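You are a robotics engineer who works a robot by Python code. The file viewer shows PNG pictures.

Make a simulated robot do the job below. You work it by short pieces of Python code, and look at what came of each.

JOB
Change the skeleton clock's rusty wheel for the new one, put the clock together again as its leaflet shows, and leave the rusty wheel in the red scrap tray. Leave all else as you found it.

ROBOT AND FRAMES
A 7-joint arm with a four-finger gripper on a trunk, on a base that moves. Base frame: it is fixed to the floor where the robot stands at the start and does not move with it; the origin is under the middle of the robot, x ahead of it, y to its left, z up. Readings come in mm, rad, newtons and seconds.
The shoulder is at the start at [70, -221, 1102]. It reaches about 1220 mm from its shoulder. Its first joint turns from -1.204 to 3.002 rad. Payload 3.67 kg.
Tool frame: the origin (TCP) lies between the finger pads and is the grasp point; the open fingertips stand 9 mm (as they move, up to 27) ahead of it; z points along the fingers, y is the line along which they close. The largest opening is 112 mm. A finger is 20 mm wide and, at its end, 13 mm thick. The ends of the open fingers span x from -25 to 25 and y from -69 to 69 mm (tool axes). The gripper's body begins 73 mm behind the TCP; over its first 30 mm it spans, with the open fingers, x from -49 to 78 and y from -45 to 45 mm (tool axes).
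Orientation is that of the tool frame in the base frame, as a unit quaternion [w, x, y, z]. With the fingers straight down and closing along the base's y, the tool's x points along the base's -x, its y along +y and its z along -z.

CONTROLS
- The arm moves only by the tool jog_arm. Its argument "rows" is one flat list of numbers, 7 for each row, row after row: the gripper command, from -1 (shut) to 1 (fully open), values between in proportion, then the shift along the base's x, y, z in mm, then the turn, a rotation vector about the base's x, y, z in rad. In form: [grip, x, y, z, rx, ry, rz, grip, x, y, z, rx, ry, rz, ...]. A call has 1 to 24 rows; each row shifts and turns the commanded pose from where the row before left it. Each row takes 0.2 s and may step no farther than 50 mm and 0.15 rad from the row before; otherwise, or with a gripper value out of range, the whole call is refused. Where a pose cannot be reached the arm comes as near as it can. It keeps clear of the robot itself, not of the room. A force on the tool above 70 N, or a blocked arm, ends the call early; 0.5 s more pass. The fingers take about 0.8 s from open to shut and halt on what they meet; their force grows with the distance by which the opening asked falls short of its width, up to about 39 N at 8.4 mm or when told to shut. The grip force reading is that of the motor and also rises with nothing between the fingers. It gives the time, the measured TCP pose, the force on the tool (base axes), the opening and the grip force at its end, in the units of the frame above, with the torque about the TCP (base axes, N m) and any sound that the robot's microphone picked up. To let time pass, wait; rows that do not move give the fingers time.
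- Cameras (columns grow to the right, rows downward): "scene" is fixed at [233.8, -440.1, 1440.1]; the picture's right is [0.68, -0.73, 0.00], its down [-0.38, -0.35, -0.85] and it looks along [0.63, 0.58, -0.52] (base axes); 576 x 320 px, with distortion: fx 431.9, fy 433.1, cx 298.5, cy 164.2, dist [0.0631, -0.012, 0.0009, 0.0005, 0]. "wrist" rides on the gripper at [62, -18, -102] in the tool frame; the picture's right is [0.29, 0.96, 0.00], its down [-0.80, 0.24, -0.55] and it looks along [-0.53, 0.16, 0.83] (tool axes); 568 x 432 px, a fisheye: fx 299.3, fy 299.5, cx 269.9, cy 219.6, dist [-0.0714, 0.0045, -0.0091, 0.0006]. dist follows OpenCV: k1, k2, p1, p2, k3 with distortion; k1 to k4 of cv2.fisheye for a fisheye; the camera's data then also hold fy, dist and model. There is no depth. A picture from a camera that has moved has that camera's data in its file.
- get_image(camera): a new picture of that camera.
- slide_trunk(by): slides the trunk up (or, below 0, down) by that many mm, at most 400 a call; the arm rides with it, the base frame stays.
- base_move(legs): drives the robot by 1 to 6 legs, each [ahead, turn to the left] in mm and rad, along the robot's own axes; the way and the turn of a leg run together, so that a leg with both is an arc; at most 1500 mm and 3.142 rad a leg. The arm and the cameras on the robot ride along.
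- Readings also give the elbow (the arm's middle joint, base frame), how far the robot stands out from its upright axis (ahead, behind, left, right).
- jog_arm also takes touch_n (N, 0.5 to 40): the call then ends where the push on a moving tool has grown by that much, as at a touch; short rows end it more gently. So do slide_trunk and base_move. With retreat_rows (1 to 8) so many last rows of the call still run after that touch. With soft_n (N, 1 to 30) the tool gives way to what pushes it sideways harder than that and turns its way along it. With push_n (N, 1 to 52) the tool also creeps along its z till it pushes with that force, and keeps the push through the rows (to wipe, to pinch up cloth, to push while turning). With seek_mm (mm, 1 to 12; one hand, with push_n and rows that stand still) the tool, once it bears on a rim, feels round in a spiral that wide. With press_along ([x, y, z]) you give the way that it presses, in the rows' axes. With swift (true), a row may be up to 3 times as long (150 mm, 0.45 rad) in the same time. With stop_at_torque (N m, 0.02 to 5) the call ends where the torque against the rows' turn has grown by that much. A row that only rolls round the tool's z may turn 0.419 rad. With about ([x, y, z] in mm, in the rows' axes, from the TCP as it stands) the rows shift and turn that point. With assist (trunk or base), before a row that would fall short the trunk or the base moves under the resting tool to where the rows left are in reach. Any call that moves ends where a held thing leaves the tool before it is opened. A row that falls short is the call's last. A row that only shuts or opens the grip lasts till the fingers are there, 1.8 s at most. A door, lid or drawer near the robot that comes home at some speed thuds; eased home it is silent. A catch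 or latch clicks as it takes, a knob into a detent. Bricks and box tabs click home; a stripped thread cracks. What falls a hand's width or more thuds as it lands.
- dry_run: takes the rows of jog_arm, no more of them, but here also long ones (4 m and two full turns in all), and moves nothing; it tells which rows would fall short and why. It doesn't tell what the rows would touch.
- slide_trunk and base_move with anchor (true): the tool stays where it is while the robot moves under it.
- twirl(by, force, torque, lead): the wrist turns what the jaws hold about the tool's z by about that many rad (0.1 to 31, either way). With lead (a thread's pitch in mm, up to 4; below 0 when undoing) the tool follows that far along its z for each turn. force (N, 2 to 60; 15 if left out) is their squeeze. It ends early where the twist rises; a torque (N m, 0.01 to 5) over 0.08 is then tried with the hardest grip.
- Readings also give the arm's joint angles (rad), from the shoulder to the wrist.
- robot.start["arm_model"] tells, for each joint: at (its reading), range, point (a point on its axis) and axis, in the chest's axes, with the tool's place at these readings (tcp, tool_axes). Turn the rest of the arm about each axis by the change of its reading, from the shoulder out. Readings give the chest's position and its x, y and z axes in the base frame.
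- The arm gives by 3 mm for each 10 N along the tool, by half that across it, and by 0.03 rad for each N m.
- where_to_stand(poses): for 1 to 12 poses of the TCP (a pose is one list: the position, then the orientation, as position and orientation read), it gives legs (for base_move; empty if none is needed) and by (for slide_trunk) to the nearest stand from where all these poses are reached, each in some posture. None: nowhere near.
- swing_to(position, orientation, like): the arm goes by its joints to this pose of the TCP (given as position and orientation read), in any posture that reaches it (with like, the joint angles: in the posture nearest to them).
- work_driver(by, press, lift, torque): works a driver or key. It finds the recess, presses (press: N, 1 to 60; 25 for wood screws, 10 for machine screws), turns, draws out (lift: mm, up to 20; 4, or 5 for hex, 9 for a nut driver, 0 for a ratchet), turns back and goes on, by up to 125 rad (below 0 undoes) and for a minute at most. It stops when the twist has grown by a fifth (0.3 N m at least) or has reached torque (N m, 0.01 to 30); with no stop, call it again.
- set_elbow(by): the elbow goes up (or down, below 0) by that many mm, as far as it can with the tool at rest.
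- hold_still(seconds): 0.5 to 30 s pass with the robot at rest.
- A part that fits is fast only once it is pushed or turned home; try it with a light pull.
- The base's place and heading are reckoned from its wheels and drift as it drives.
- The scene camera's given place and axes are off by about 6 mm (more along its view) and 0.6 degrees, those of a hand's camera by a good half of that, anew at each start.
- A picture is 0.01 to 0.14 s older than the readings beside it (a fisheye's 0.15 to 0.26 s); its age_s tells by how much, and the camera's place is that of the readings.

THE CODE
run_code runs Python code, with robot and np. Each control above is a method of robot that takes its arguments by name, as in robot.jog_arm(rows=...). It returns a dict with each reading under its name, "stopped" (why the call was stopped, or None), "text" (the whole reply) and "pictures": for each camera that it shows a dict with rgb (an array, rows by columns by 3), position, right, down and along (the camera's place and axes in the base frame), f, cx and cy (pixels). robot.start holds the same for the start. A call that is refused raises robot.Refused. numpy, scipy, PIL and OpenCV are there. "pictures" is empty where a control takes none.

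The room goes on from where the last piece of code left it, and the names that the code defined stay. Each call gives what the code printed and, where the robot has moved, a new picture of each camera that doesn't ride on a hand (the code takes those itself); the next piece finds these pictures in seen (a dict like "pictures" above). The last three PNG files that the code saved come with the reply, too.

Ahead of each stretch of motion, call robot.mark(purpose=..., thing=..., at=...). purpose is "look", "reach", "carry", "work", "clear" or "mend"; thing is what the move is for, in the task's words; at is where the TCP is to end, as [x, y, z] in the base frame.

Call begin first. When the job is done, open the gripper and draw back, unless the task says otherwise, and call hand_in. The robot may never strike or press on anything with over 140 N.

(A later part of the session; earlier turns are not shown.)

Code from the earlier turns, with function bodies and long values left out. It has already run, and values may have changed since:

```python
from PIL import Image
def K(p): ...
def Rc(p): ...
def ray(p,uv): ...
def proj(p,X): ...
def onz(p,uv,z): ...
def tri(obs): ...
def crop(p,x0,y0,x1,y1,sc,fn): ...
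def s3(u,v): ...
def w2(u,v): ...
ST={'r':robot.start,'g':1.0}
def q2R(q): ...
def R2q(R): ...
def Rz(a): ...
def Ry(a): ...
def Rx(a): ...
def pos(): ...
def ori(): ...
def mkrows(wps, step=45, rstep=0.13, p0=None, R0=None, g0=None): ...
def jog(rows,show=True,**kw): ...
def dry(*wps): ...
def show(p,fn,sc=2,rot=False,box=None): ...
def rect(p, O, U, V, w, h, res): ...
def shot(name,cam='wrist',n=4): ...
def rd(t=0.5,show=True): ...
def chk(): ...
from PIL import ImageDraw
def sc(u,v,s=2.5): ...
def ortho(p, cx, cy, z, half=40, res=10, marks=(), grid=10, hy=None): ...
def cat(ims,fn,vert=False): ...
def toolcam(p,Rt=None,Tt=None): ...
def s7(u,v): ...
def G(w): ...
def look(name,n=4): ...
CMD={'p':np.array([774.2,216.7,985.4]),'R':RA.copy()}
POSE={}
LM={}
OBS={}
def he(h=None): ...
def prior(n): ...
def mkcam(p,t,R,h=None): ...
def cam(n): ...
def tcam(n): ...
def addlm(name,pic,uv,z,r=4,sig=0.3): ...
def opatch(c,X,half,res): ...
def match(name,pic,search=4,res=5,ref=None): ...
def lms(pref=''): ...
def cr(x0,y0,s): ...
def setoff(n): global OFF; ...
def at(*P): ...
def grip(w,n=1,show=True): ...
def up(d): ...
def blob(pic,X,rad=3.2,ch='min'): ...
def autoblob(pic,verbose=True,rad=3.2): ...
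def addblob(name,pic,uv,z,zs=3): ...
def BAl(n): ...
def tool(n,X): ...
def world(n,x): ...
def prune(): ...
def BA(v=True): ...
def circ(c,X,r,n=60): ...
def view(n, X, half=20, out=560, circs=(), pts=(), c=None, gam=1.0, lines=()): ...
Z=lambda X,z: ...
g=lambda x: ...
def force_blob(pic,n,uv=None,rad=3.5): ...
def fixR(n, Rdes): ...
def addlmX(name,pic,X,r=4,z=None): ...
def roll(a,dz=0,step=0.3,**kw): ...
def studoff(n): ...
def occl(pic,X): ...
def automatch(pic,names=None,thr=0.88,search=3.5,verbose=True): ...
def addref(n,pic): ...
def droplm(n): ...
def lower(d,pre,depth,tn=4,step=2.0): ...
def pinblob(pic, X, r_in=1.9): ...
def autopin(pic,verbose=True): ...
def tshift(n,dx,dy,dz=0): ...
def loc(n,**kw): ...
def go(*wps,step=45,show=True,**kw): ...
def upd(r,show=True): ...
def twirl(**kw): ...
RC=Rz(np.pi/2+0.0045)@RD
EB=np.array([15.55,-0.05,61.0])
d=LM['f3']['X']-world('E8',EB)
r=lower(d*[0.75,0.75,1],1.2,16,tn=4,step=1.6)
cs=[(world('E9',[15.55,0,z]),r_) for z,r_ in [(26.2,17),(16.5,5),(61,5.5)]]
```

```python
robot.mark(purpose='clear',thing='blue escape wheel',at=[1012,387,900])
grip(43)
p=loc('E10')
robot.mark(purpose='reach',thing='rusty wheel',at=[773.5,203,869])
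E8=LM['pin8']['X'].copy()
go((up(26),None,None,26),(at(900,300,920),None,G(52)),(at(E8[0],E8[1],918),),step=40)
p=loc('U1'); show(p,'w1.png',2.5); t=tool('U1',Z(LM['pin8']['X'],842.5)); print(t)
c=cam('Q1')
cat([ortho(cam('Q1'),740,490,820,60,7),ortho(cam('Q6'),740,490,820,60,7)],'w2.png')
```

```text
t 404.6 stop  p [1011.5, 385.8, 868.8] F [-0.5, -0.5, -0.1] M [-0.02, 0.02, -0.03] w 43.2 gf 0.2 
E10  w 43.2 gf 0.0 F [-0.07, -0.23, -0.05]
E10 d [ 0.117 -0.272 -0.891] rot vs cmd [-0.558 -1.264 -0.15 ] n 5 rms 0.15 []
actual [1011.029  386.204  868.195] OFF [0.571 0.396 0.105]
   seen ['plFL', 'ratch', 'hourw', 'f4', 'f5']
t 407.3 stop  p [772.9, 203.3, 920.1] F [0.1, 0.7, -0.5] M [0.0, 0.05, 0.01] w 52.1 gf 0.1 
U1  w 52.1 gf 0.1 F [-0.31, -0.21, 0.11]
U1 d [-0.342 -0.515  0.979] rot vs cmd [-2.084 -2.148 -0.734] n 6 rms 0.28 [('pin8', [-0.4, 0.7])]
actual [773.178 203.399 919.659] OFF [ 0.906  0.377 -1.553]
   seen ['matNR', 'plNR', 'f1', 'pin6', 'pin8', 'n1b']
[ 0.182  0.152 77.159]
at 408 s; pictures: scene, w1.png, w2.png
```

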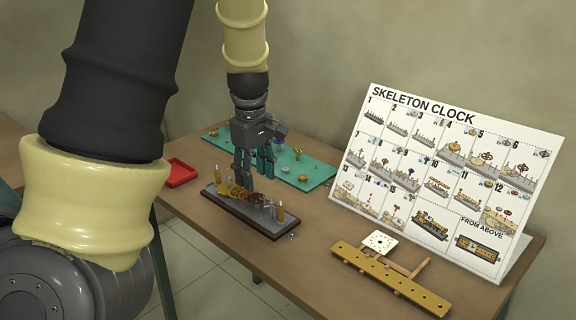

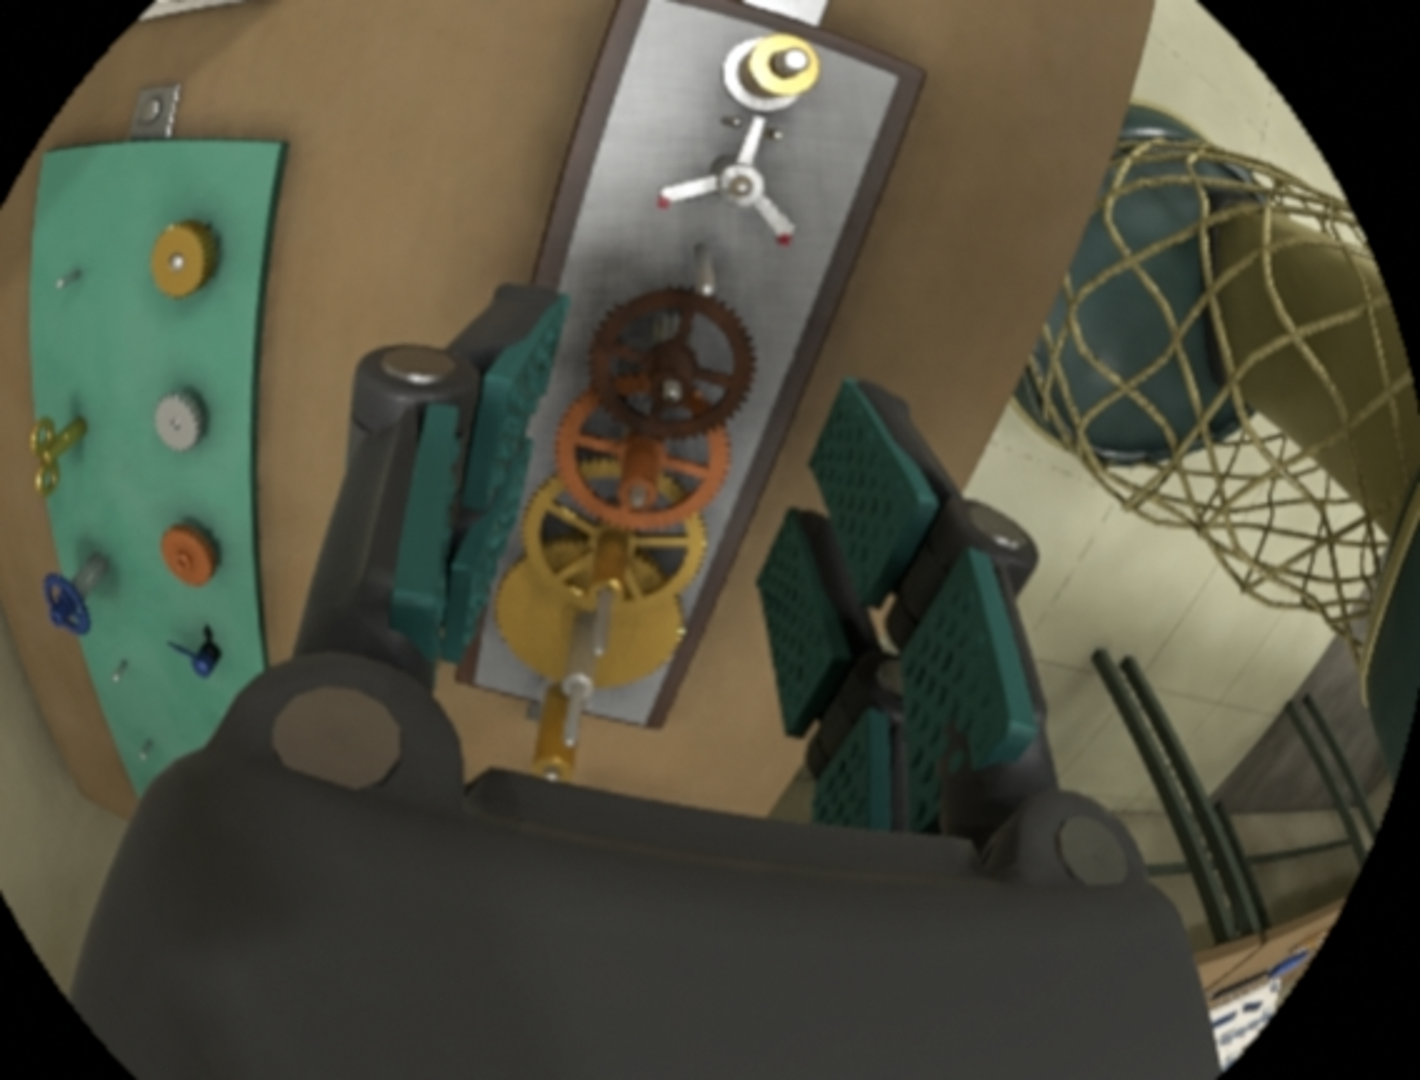

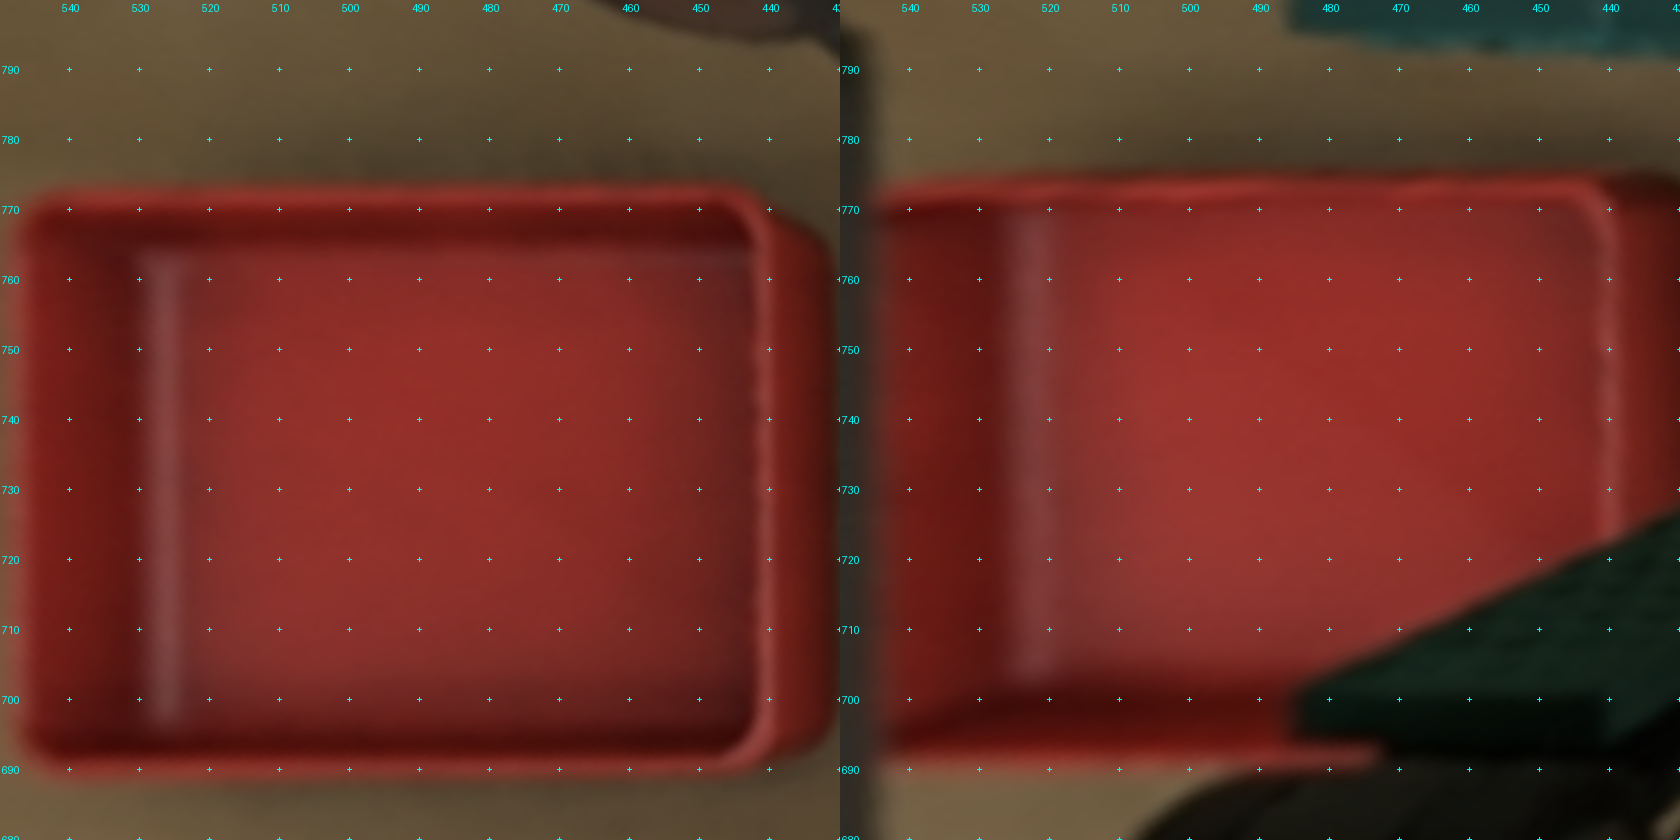

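```python
addlm('palF','U1',sc(663,202),846,2.6); addlm('palN','U1',sc(784,238),846,2.6); addlm('studR','U1',sc(795,60),876.4,3.2)
for pn in ['E1','E2','E3','E4','E5','E6']: automatch(pn,['palF','palN','studR'],thr=0.8,search=3)
for pn in ['E0','E1','E2','E3','E6','U1']:
    for n in ['pin6','pin7','pin8','pin9']:
        if (pn,n) in OBS: OBS[(pn,n)]=(OBS[(pn,n)][0],1.0)
BAl('U1'); lms('pal'); lms('stud'); setoff('U1')
_autopin=autopin
def autopin(pic,verbose=True):
    _autopin(pic,verbose)
    if OPEN:
        for n in ['pin6','pin7','pin8','pin9']:
            if (pic,n) in OBS: OBS[(pic,n)]=(OBS[(pic,n)][0],1.0)
OPEN=True
E8=LM['pin8']['X'].copy()
go((at(E8[0],E8[1],880),fixR('U1',RC),G(50),13),)
p=loc('U2'); t=tool('U2',Z(LM['pin8']['X'],842.5)); print(t)
P=tshift('U2',t[0]*.8,t[1]*.8,-4)
r=go((P,),(P+[0,0,4+869.3-POSE['U2'][0][2]],None,None,3.5),touch_n=4)
p=loc('U3'); t=tool('U3',Z(LM['pin8']['X'],842.5)); print(t)
cat([ortho(cam(n),773.5,203.3,842.5,26,15,marks=[(E8[0],E8[1],21.3)]) for n in ['U1','U3']],'w2.png')
```

```text
E1 palF 0.95 [0.  0.3]; palN 0.88 [-0.2 -0. ]
E2 palF 0.96 [-0.1  0.4]; palN 0.96 [-0.3  0.1]; studR 0.96 [ 0.  -0.4]
E3 palF 0.95 [-0.   0.3]; palN 0.89 [-0.3  0.1]; studR 0.92 [ 0.  -0.5]
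E4 palF 0.93 [-0.5  0.5]; palN 0.90 [-0.6  0.3]; studR 0.93 [-0.5 -0.2]
E5 palF 0.95 [0.2 1.1]; palN 0.86 [0.  0.7]; studR 0.95 [0.1 0.1]
E6 palF 0.96 [-0.4 -0.2]; palN 0.97 [ 0.1 -0.1]; studR 0.93 [-0.  -0.5]
HE [-0.474  0.184 -0.361] [-0.576 -3.696 -0.586] EXT {36.4: 27.5, 112.2: 9.8, 24.5: 27.5, 69.9: 23.6}
U1 d [-0.399 -0.735  1.158] rot vs cmd [-1.316 -2.081 -0.391] n 9 rms 0.28 [('pin8', [-0.6, 0.9])]
palF [788.44 162.75 849.36] 7 | palN [758.92 162.48 847.61] 7 | 
studR [773.96 122.18 875.16] 6 | 
actual [773.12  203.18  919.838] OFF [ 0.964  0.597 -1.733]
t 409.0 stop  p [774.8, 203.1, 879.8] F [-1.2, -0.1, 1.2] M [0.0, -0.01, 0.01] w 50.1 gf 0.1 
U2  w 50.1 gf 0.2 F [0.02, 0.09, -0.14]
U2 d [ 0.15   0.146 -0.188] rot vs cmd [-4.652  1.443  2.019] n 6 rms 0.18 []
actual [774.636 203.485 879.106] OFF [-0.156  0.517 -0.839]
   seen ['plNR', 'palF', 'palN', 'pin6', 'pin8', 'n1b']
[-0.049  0.996 36.61 ]
t 410.5 stop  p [774.0, 203.6, 867.9] F [-0.4, 0.2, -0.2] M [0.0, 0.01, 0.0] w 50.1 gf 0.0 
U3  w 50.1 gf 0.0 F [-0.04, -0.22, -0.26]
U3 d [-0.146  0.003 -0.19 ] rot vs cmd [-4.696  1.987  2.318] n 6 rms 0.30 []
actual [773.768 203.606 868.448] OFF [-0.085  0.43   0.012]
   seen ['plNR', 'palF', 'palN', 'pin6', 'pin8', 'n1b']
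[ 0.113  0.15  25.95 ]
at 411 s; pictures: scene, w2.png
```

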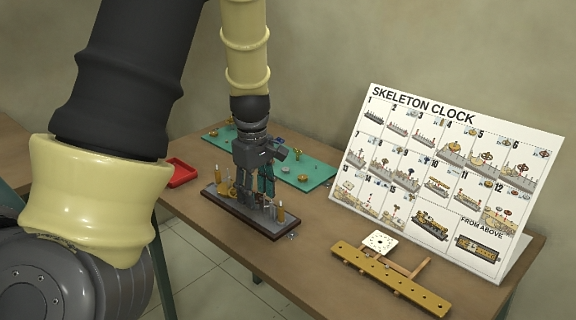

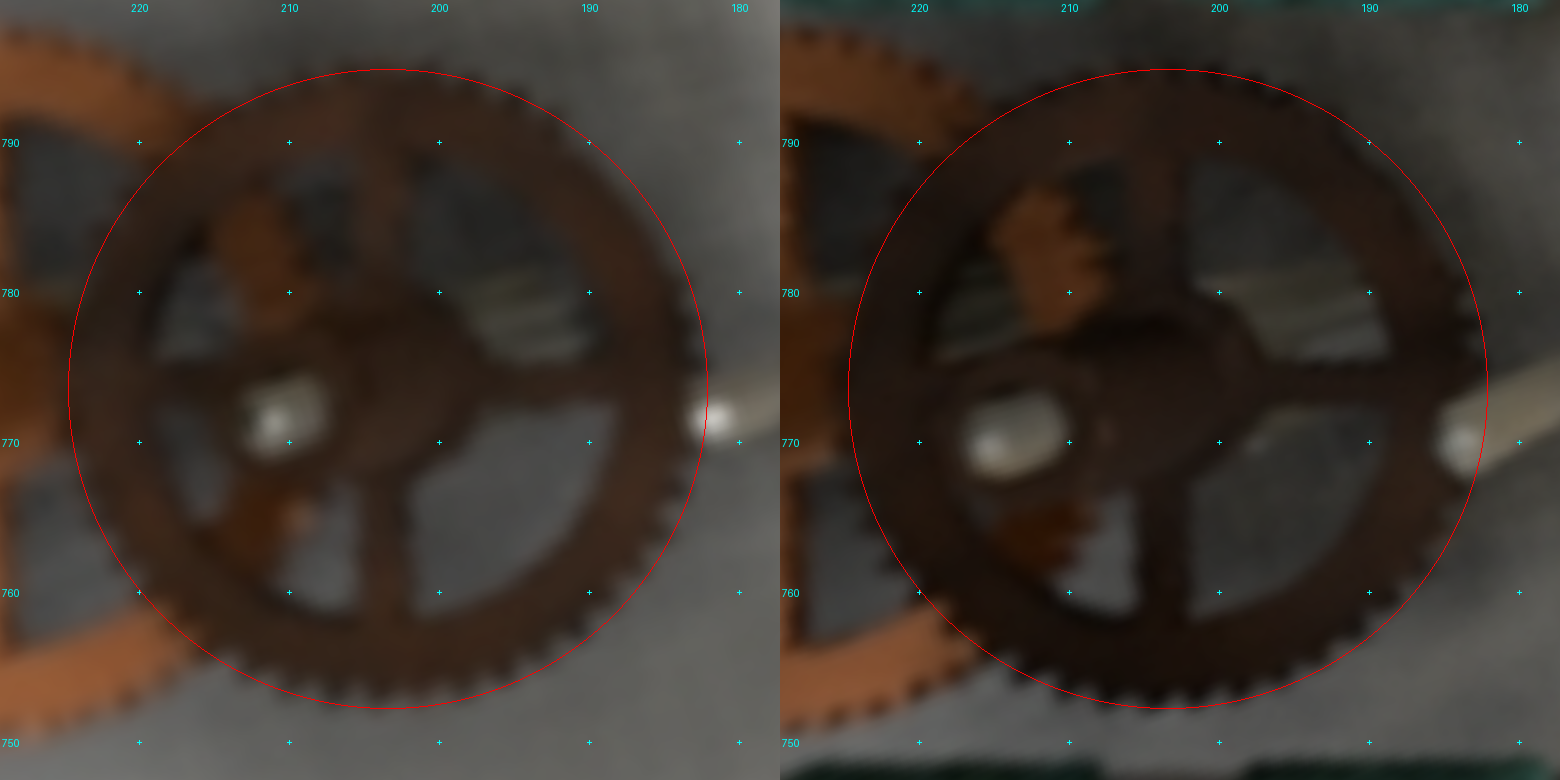

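```python
grip(36)
p=loc('U4')
robot.mark(purpose='carry',thing='rusty wheel',at=[732,495,858])
r=go((up(8),None,None,2.7),(up(60),None,None,4.5),touch_n=10)
p=loc('U5'); show(p,'w1.png',2.5)
```

```text
t 411.8 stop  p [773.8, 203.7, 868.1] F [-0.2, -0.4, -0.2] M [-0.02, -0.01, 0.02] w 39.4 gf 10.9 
U4  w 39.4 gf 10.9 F [-0.05, -0.12, -0.01]
U4 d [-0.285  0.409  0.443] rot vs cmd [-4.342  2.874  2.35 ] n 7 rms 0.40 [('pin8', [-0.6, 1.0])]
actual [773.758 203.623 868.21 ] OFF [-0.075  0.413  0.25 ]
   seen ['plNR', 'palF', 'palN', 'pin6', 'pin8', 'pin7', 'n1b']
t 415.7 stop  p [772.2, 203.2, 928.6] F [0.2, -0.2, -1.1] M [0.02, -0.01, 0.02] w 39.4 gf 11.1 
U5  w 39.4 gf 10.4 F [0.05, 0.06, -0.39]
U5 d [-0.451 -0.104 -0.338] rot vs cmd [-3.63   3.516  2.267] n 8 rms 0.21 []
actual [773.033 203.183 928.036] OFF [0.65  0.853 0.425]
   seen ['plNR', 'palF', 'palN', 'studR', 'f1', 'pin6', 'pin7', 'n1b']
at 416 s; pictures: scene, w1.png
```

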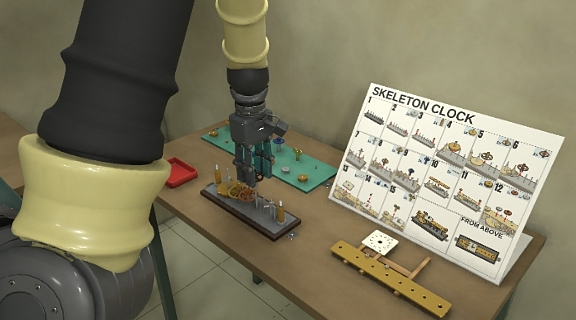

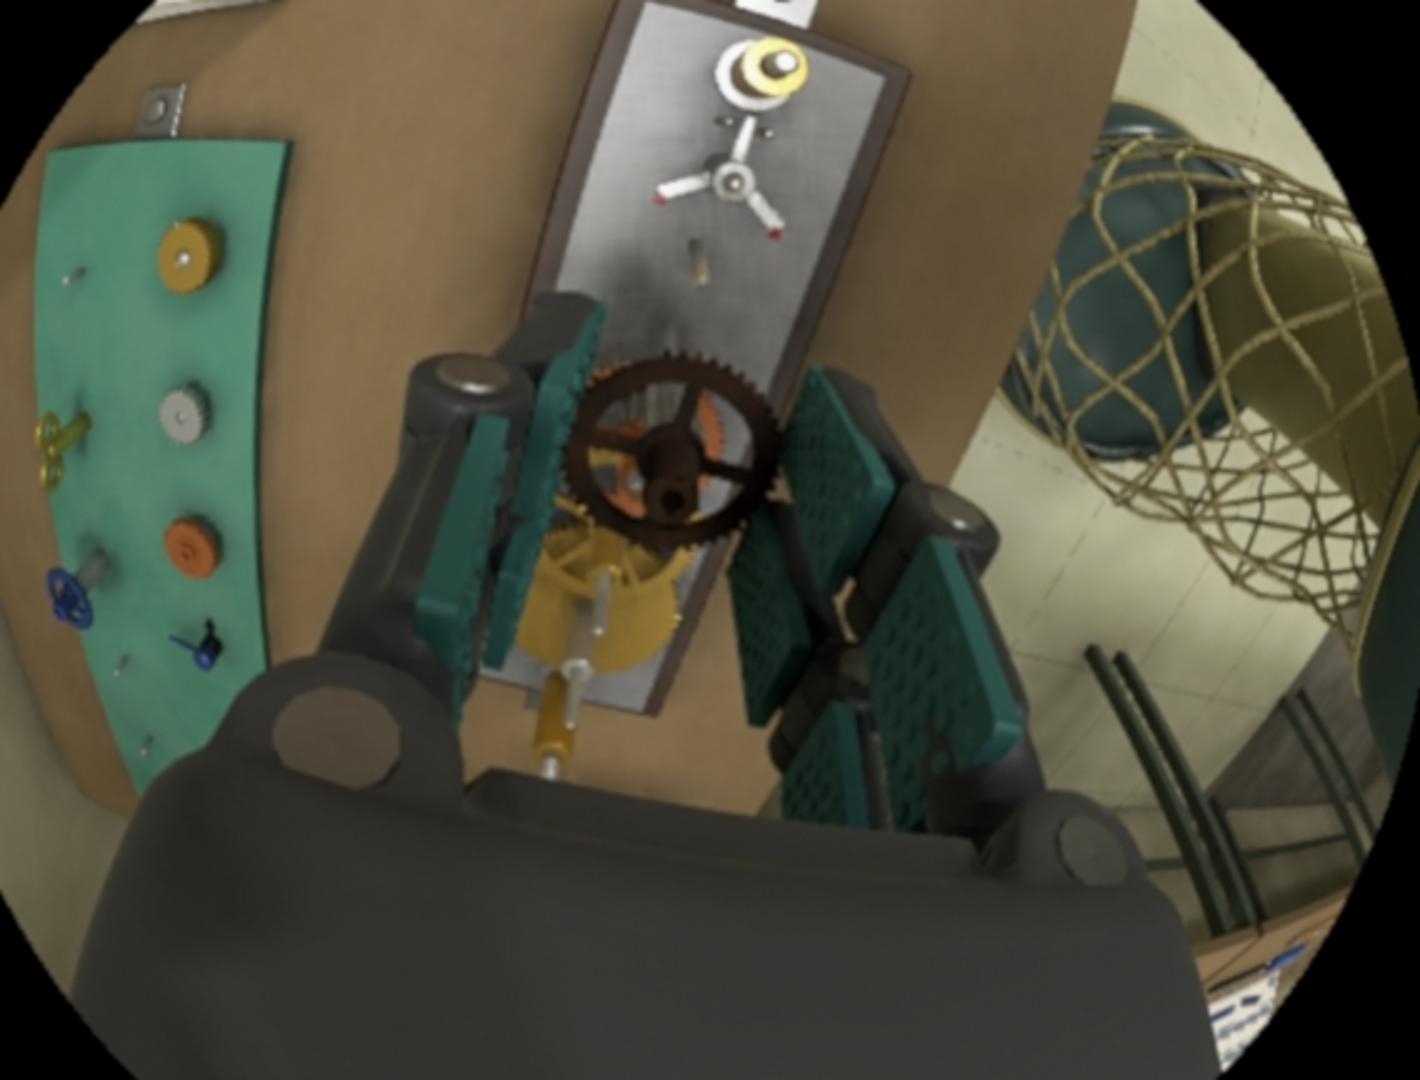

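```python
go((at(765,212,948),),(at(738,400,945),),(at(732,495,895),),(at(732,495,868),None,None,14),step=35)
r=go((up(-15),None,None,3),touch_n=3)
p=look('U6'); show(p,'w1.png',2.5)
```

```text
t 419.3 stop  p [733.9, 494.3, 869.7] F [0.5, 0.2, -0.1] M [-0.01, -0.03, 0.0] w 39.4 gf 11.0 
t 420.9 stop stopped in row 5: the force on the tool changed by as much as was aske p [732.3, 494.5, 857.0] F [-0.6, 0.2, 0.9] M [0.0, -0.01, -0.01] w 39.4 gf 10.5 
U6 read [732.3 494.5 857. ] cam [733.176 495.614 856.058] cmd [732.3 494.5 857. ] w 39.4 gf 11.1 F [-0.06, 0.45, 0.91] dR [0. 0. 0.] [ 0.    -0.    -0.001]
at 421 s; pictures: scene, w1.png
```

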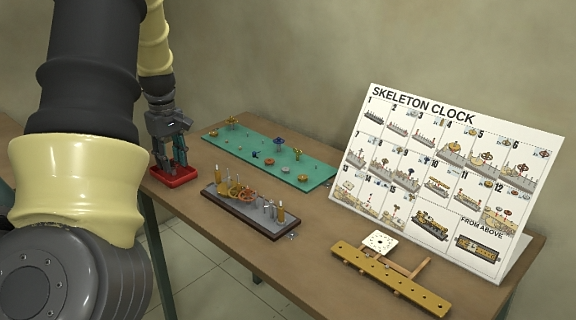

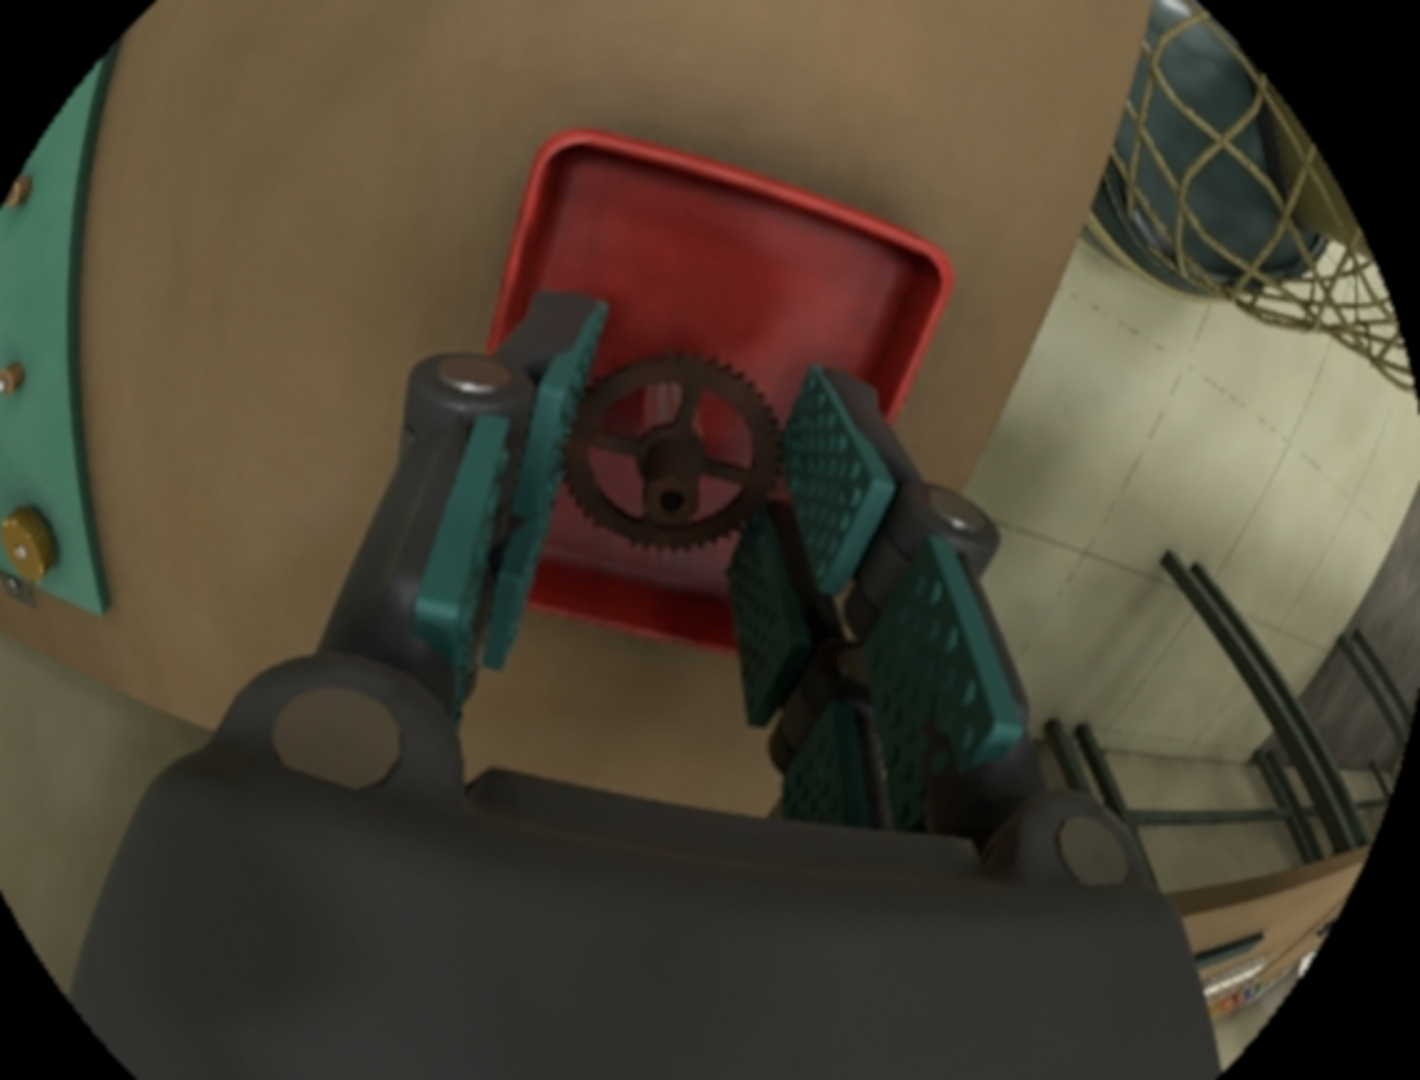

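```python
robot.mark(purpose='clear',thing='rusty wheel',at=[732,495,890])
grip(52)
p=look('U7')
robot.mark(purpose='reach',thing='new wheel',at=[1011.5,586.5,861])
NW=LM['nwTop']['X'].copy(); print(NW)
OFF=np.array([-1.2,0.6,-0.3])
go((up(34),None,None,17),(at(860,535,905),),(at(NW[0],NW[1],888),),step=40)
p=loc('V1'); show(p,'w1.png',2.5); print(ST['r']['joint angles'])
NW=LM['nwTop']['X'].copy(); print(NW,tool('V1',NW))
cat([ortho(cam(n),NW[0],NW[1],834.9,26,11,marks=[(NW[0],NW[1],21.3)]) for n in ['V1','Q5','Q9']],'w2.png')
```

```text
t 422.0 stop  p [732.2, 493.8, 856.1] F [0.1, 0.4, 1.1] M [0.0, 0.05, -0.01] w 51.4 gf 0.0 
U7 read [732.3 493.8 856.2] cam [733.373 493.562 855.993] cmd [732.3 494.5 857. ] w 51.4 gf 0.0 F [-0.09, -0.18, -0.17] dR [0. 0. 0.] [ 0.001  0.001 -0.002]
[1012.237  587.717  849.284]
t 425.2 stop  p [1009.4, 587.8, 885.3] F [-0.5, -0.3, 0.2] M [0.0, -0.01, -0.01] w 51.4 gf 0.1 
V1  w 51.4 gf 0.2 F [-0.35, 0.45, 0.05]
V1 d [ 0.453 -0.268 -0.172] rot vs cmd [-0.269  0.013 -0.89 ] n 4 rms 0.07 []
actual [1010.085  587.558  886.389] OFF [0.953 0.759 1.311]
   seen ['nwA', 'n5', 'f5', 'n6']
[1.962, -0.033, 0.244, 0.82, -0.23, -1.166, -0.744]
[1011.506  587.01   850.708] [ 0.449 -1.62  35.674]
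at 426 s; pictures: scene, w1.png, w2.png
```

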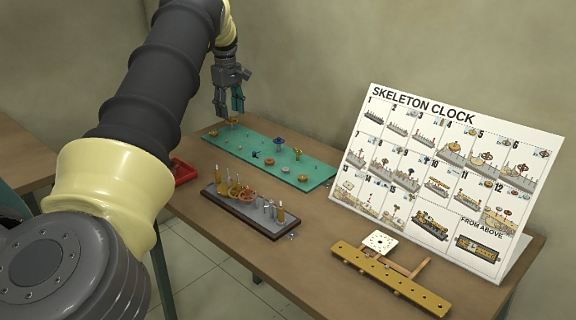

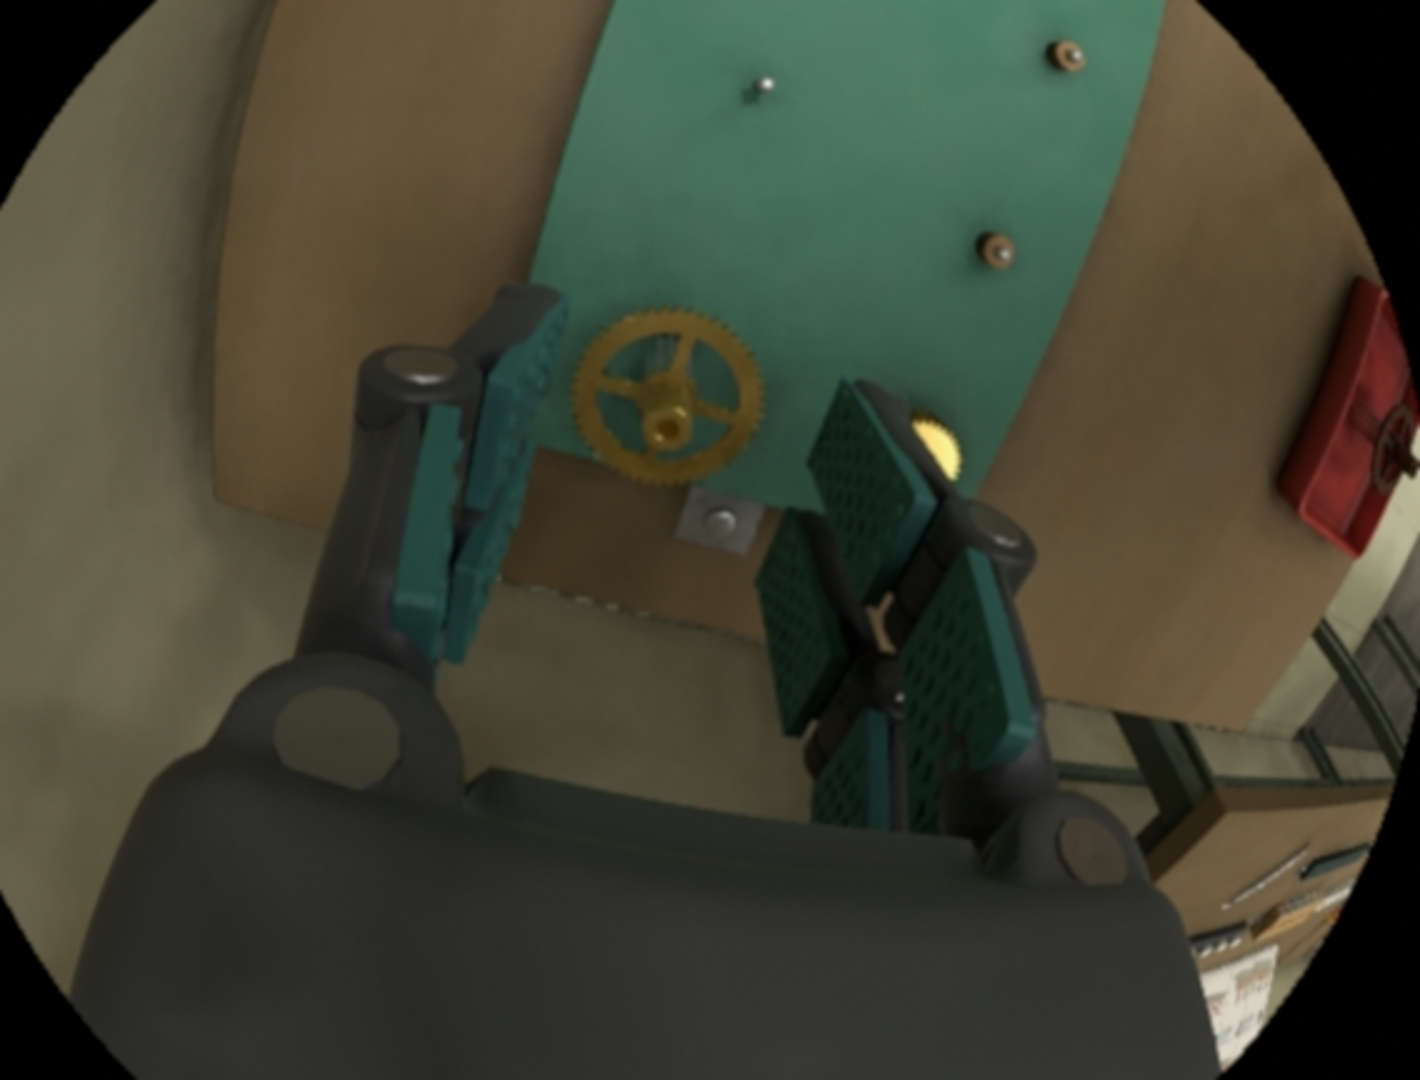

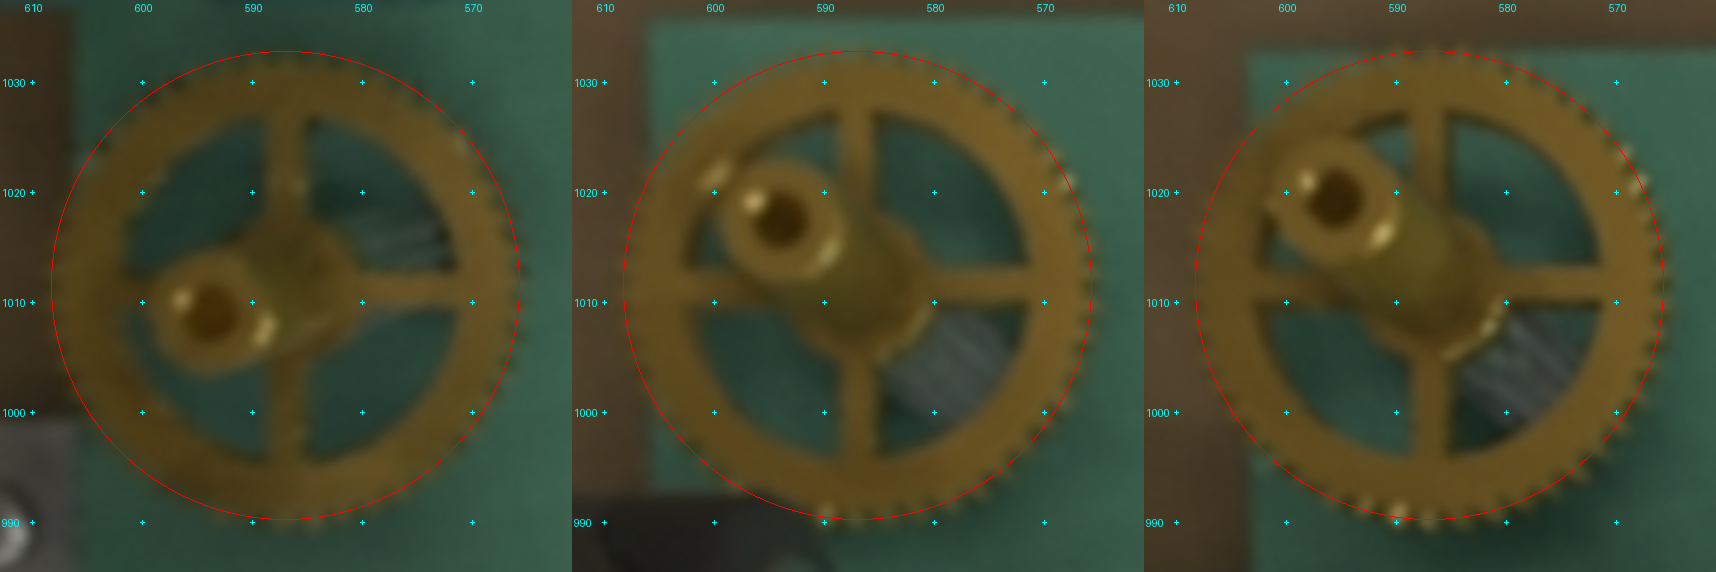

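```python
NWc=np.array([1011.2,586.9,834.9])
t=tool('V1',NWc)
go((tshift('V1',t[0],t[1],861-POSE['V1'][0][2]),None,G(49),9),)
p=loc('V2'); print(tool('V2',NWc))
def tview(n,X,half=26,res=15,marks=(),gam=0.8):
    # top view in the tool frame (tool +x down the picture, +y to the right), at tool depth X[2]
    arr=rect(tcam(n),[X[0]-half,X[1]-half,X[2]],[0,1,0],[1,0,0],2*half,2*half,res); arr=(255*(arr/255.)**gam).astype(np.uint8)
    im=Image.fromarray(arr); d=ImageDraw.Draw(im); f=lambda x,y:((y-X[1]+half)*res-.5,(x-X[0]+half)*res-.5)
    for x in np.arange(np.ceil((X[0]-half)/5)*5,X[0]+half,5):
        d.text((2,f(x,0)[1]-5),'%d'%x,fill=(0,255,255))
        for y in np.arange(np.ceil((X[1]-half)/5)*5,X[1]+half,5):
            u,v=f(x,y); d.line([u-2,v,u+2,v],fill=(0,255,255)); d.line([u,v-2,u,v+2],fill=(0,255,255))
    for y in np.arange(np.ceil((X[1]-half)/5)*5,X[1]+half,5): d.text((f(0,y)[0]-6,2),'%d'%y,fill=(0,255,255))
    for m in marks:
        u,v=f(m[0],m[1]); r=m[2]*res; d.ellipse([u-r,v-r,u+r,v+r],outline=(255,0,0))
    d.text((30,16),n,fill=(255,255,0)); return im
cat([tview('V2',[0,0,tool('V2',NWc)[2]],marks=[(0,0,21.3),(0,0,15.7)]),tview('U5',[0,0,25.7],marks=[(0,0,21.3),(0,0,15.7)],gam=0.5)],'w2.png')
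```

```text
t 426.8 stop  p [1010.8, 588.6, 860.2] F [0.7, 0.2, -1.1] M [-0.01, -0.02, 0.01] w 48.6 gf 0.1 
V2  w 48.6 gf 0.1 F [-0.01, 0.24, -0.1]
V2 d [ 0.561 -0.472  0.214] rot vs cmd [ 1.251  1.29  -0.916] n 3 rms 0.09 []
actual [1012.455  587.614  861.195] OFF [-0.01   0.206  1.116]
   seen ['n5', 'f5', 'n6']
[ 0.664  1.077 26.304]
at 427 s; pictures: scene, w2.png
```

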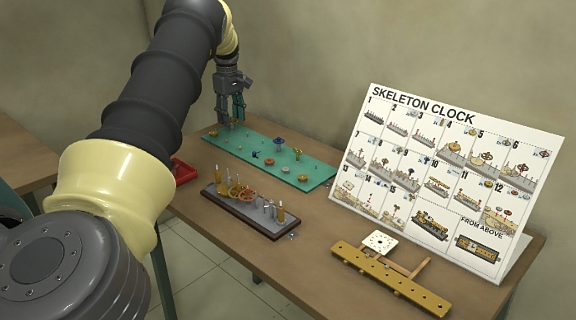

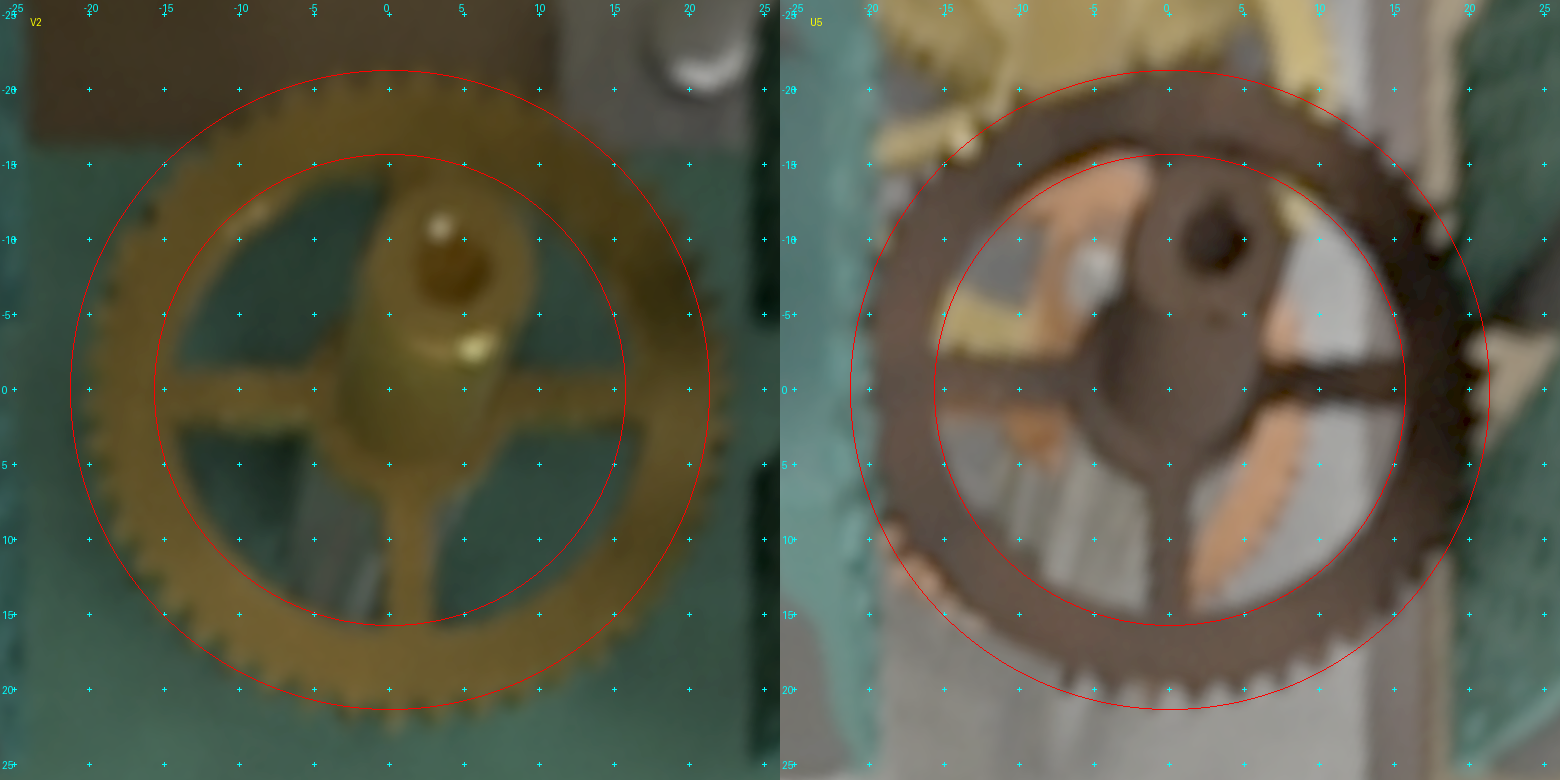

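```python
go((tshift('V2',0.7,1.0,0),None,G(44)))
grip(34)
p=look('V3')
for n in ['nwTop','nwA','nwB']: LM[n]['on']=False
robot.mark(purpose='carry',thing='new wheel',at=[773.5,203.3,868])
r=go((up(18),None,None,3.6),touch_n=10)
if not r['stopped']:
    OFF=np.array([0.6,0.7,0.3]); E8=LM['pin8']['X'].copy(); LM['pin8']['on']=False
    go((up(30),None,None,30),(at(900,380,945),),(at(820,230,948),),(at(E8[0],E8[1],938),fixR('U5',RC),None,25),step=40)
    p=loc('V4'); show(p,'w1.png',2.5)
    cat([tview('V3',[0,0,26.2],marks=[(0,0,21.3),(0,0,15.7)]),tview('V4',[0,0,26.2],marks=[(0,0,21.3),(0,0,15.7)])],'w2.png')
```

```text
t 427.9 stop  p [1010.3, 586.8, 859.6] F [-0.3, -0.3, -0.2] M [0.03, 0.01, 0.02] w 43.3 gf 0.0 
t 428.5 stop  p [1009.9, 587.7, 861.8] F [-0.3, 0.5, -0.3] M [-0.01, 0.03, -0.01] w 39.8 gf 19.1 
V3 read [1009.9  587.7  861.8] cam [1012.181  588.154  860.857] cmd [1011.45   587.112  862.311] w 39.8 gf 19.5 F [-0.28, -0.17, 0.21] dR [ 0.001  0.001 -0.   ] [-0.     0.002 -0.001]
t 430.4 stop  p [1012.5, 588.8, 878.1] F [-0.6, 0.9, 0.6] M [-0.01, -0.01, 0.0] w 39.8 gf 19.3 
t 433.9 stop  p [772.6, 205.4, 936.6] F [-0.5, 0.3, -0.3] M [0.01, 0.0, -0.01] w 39.8 gf 19.8 
V4  w 39.8 gf 19.6 F [0.27, -0.01, -0.99]
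V4 d [-0.133 -0.327  0.728] rot vs cmd [-3.128 -0.98  -2.233] n 8 rms 0.11 []
actual [773.564 205.175 937.411] OFF [ 0.569 -1.086  0.889]
   seen ['matNR', 'screwM', 'plNR', 'palF', 'palN', 'studR', 'f1', 'n1b']
at 434 s; pictures: scene, w1.png, w2.png
```

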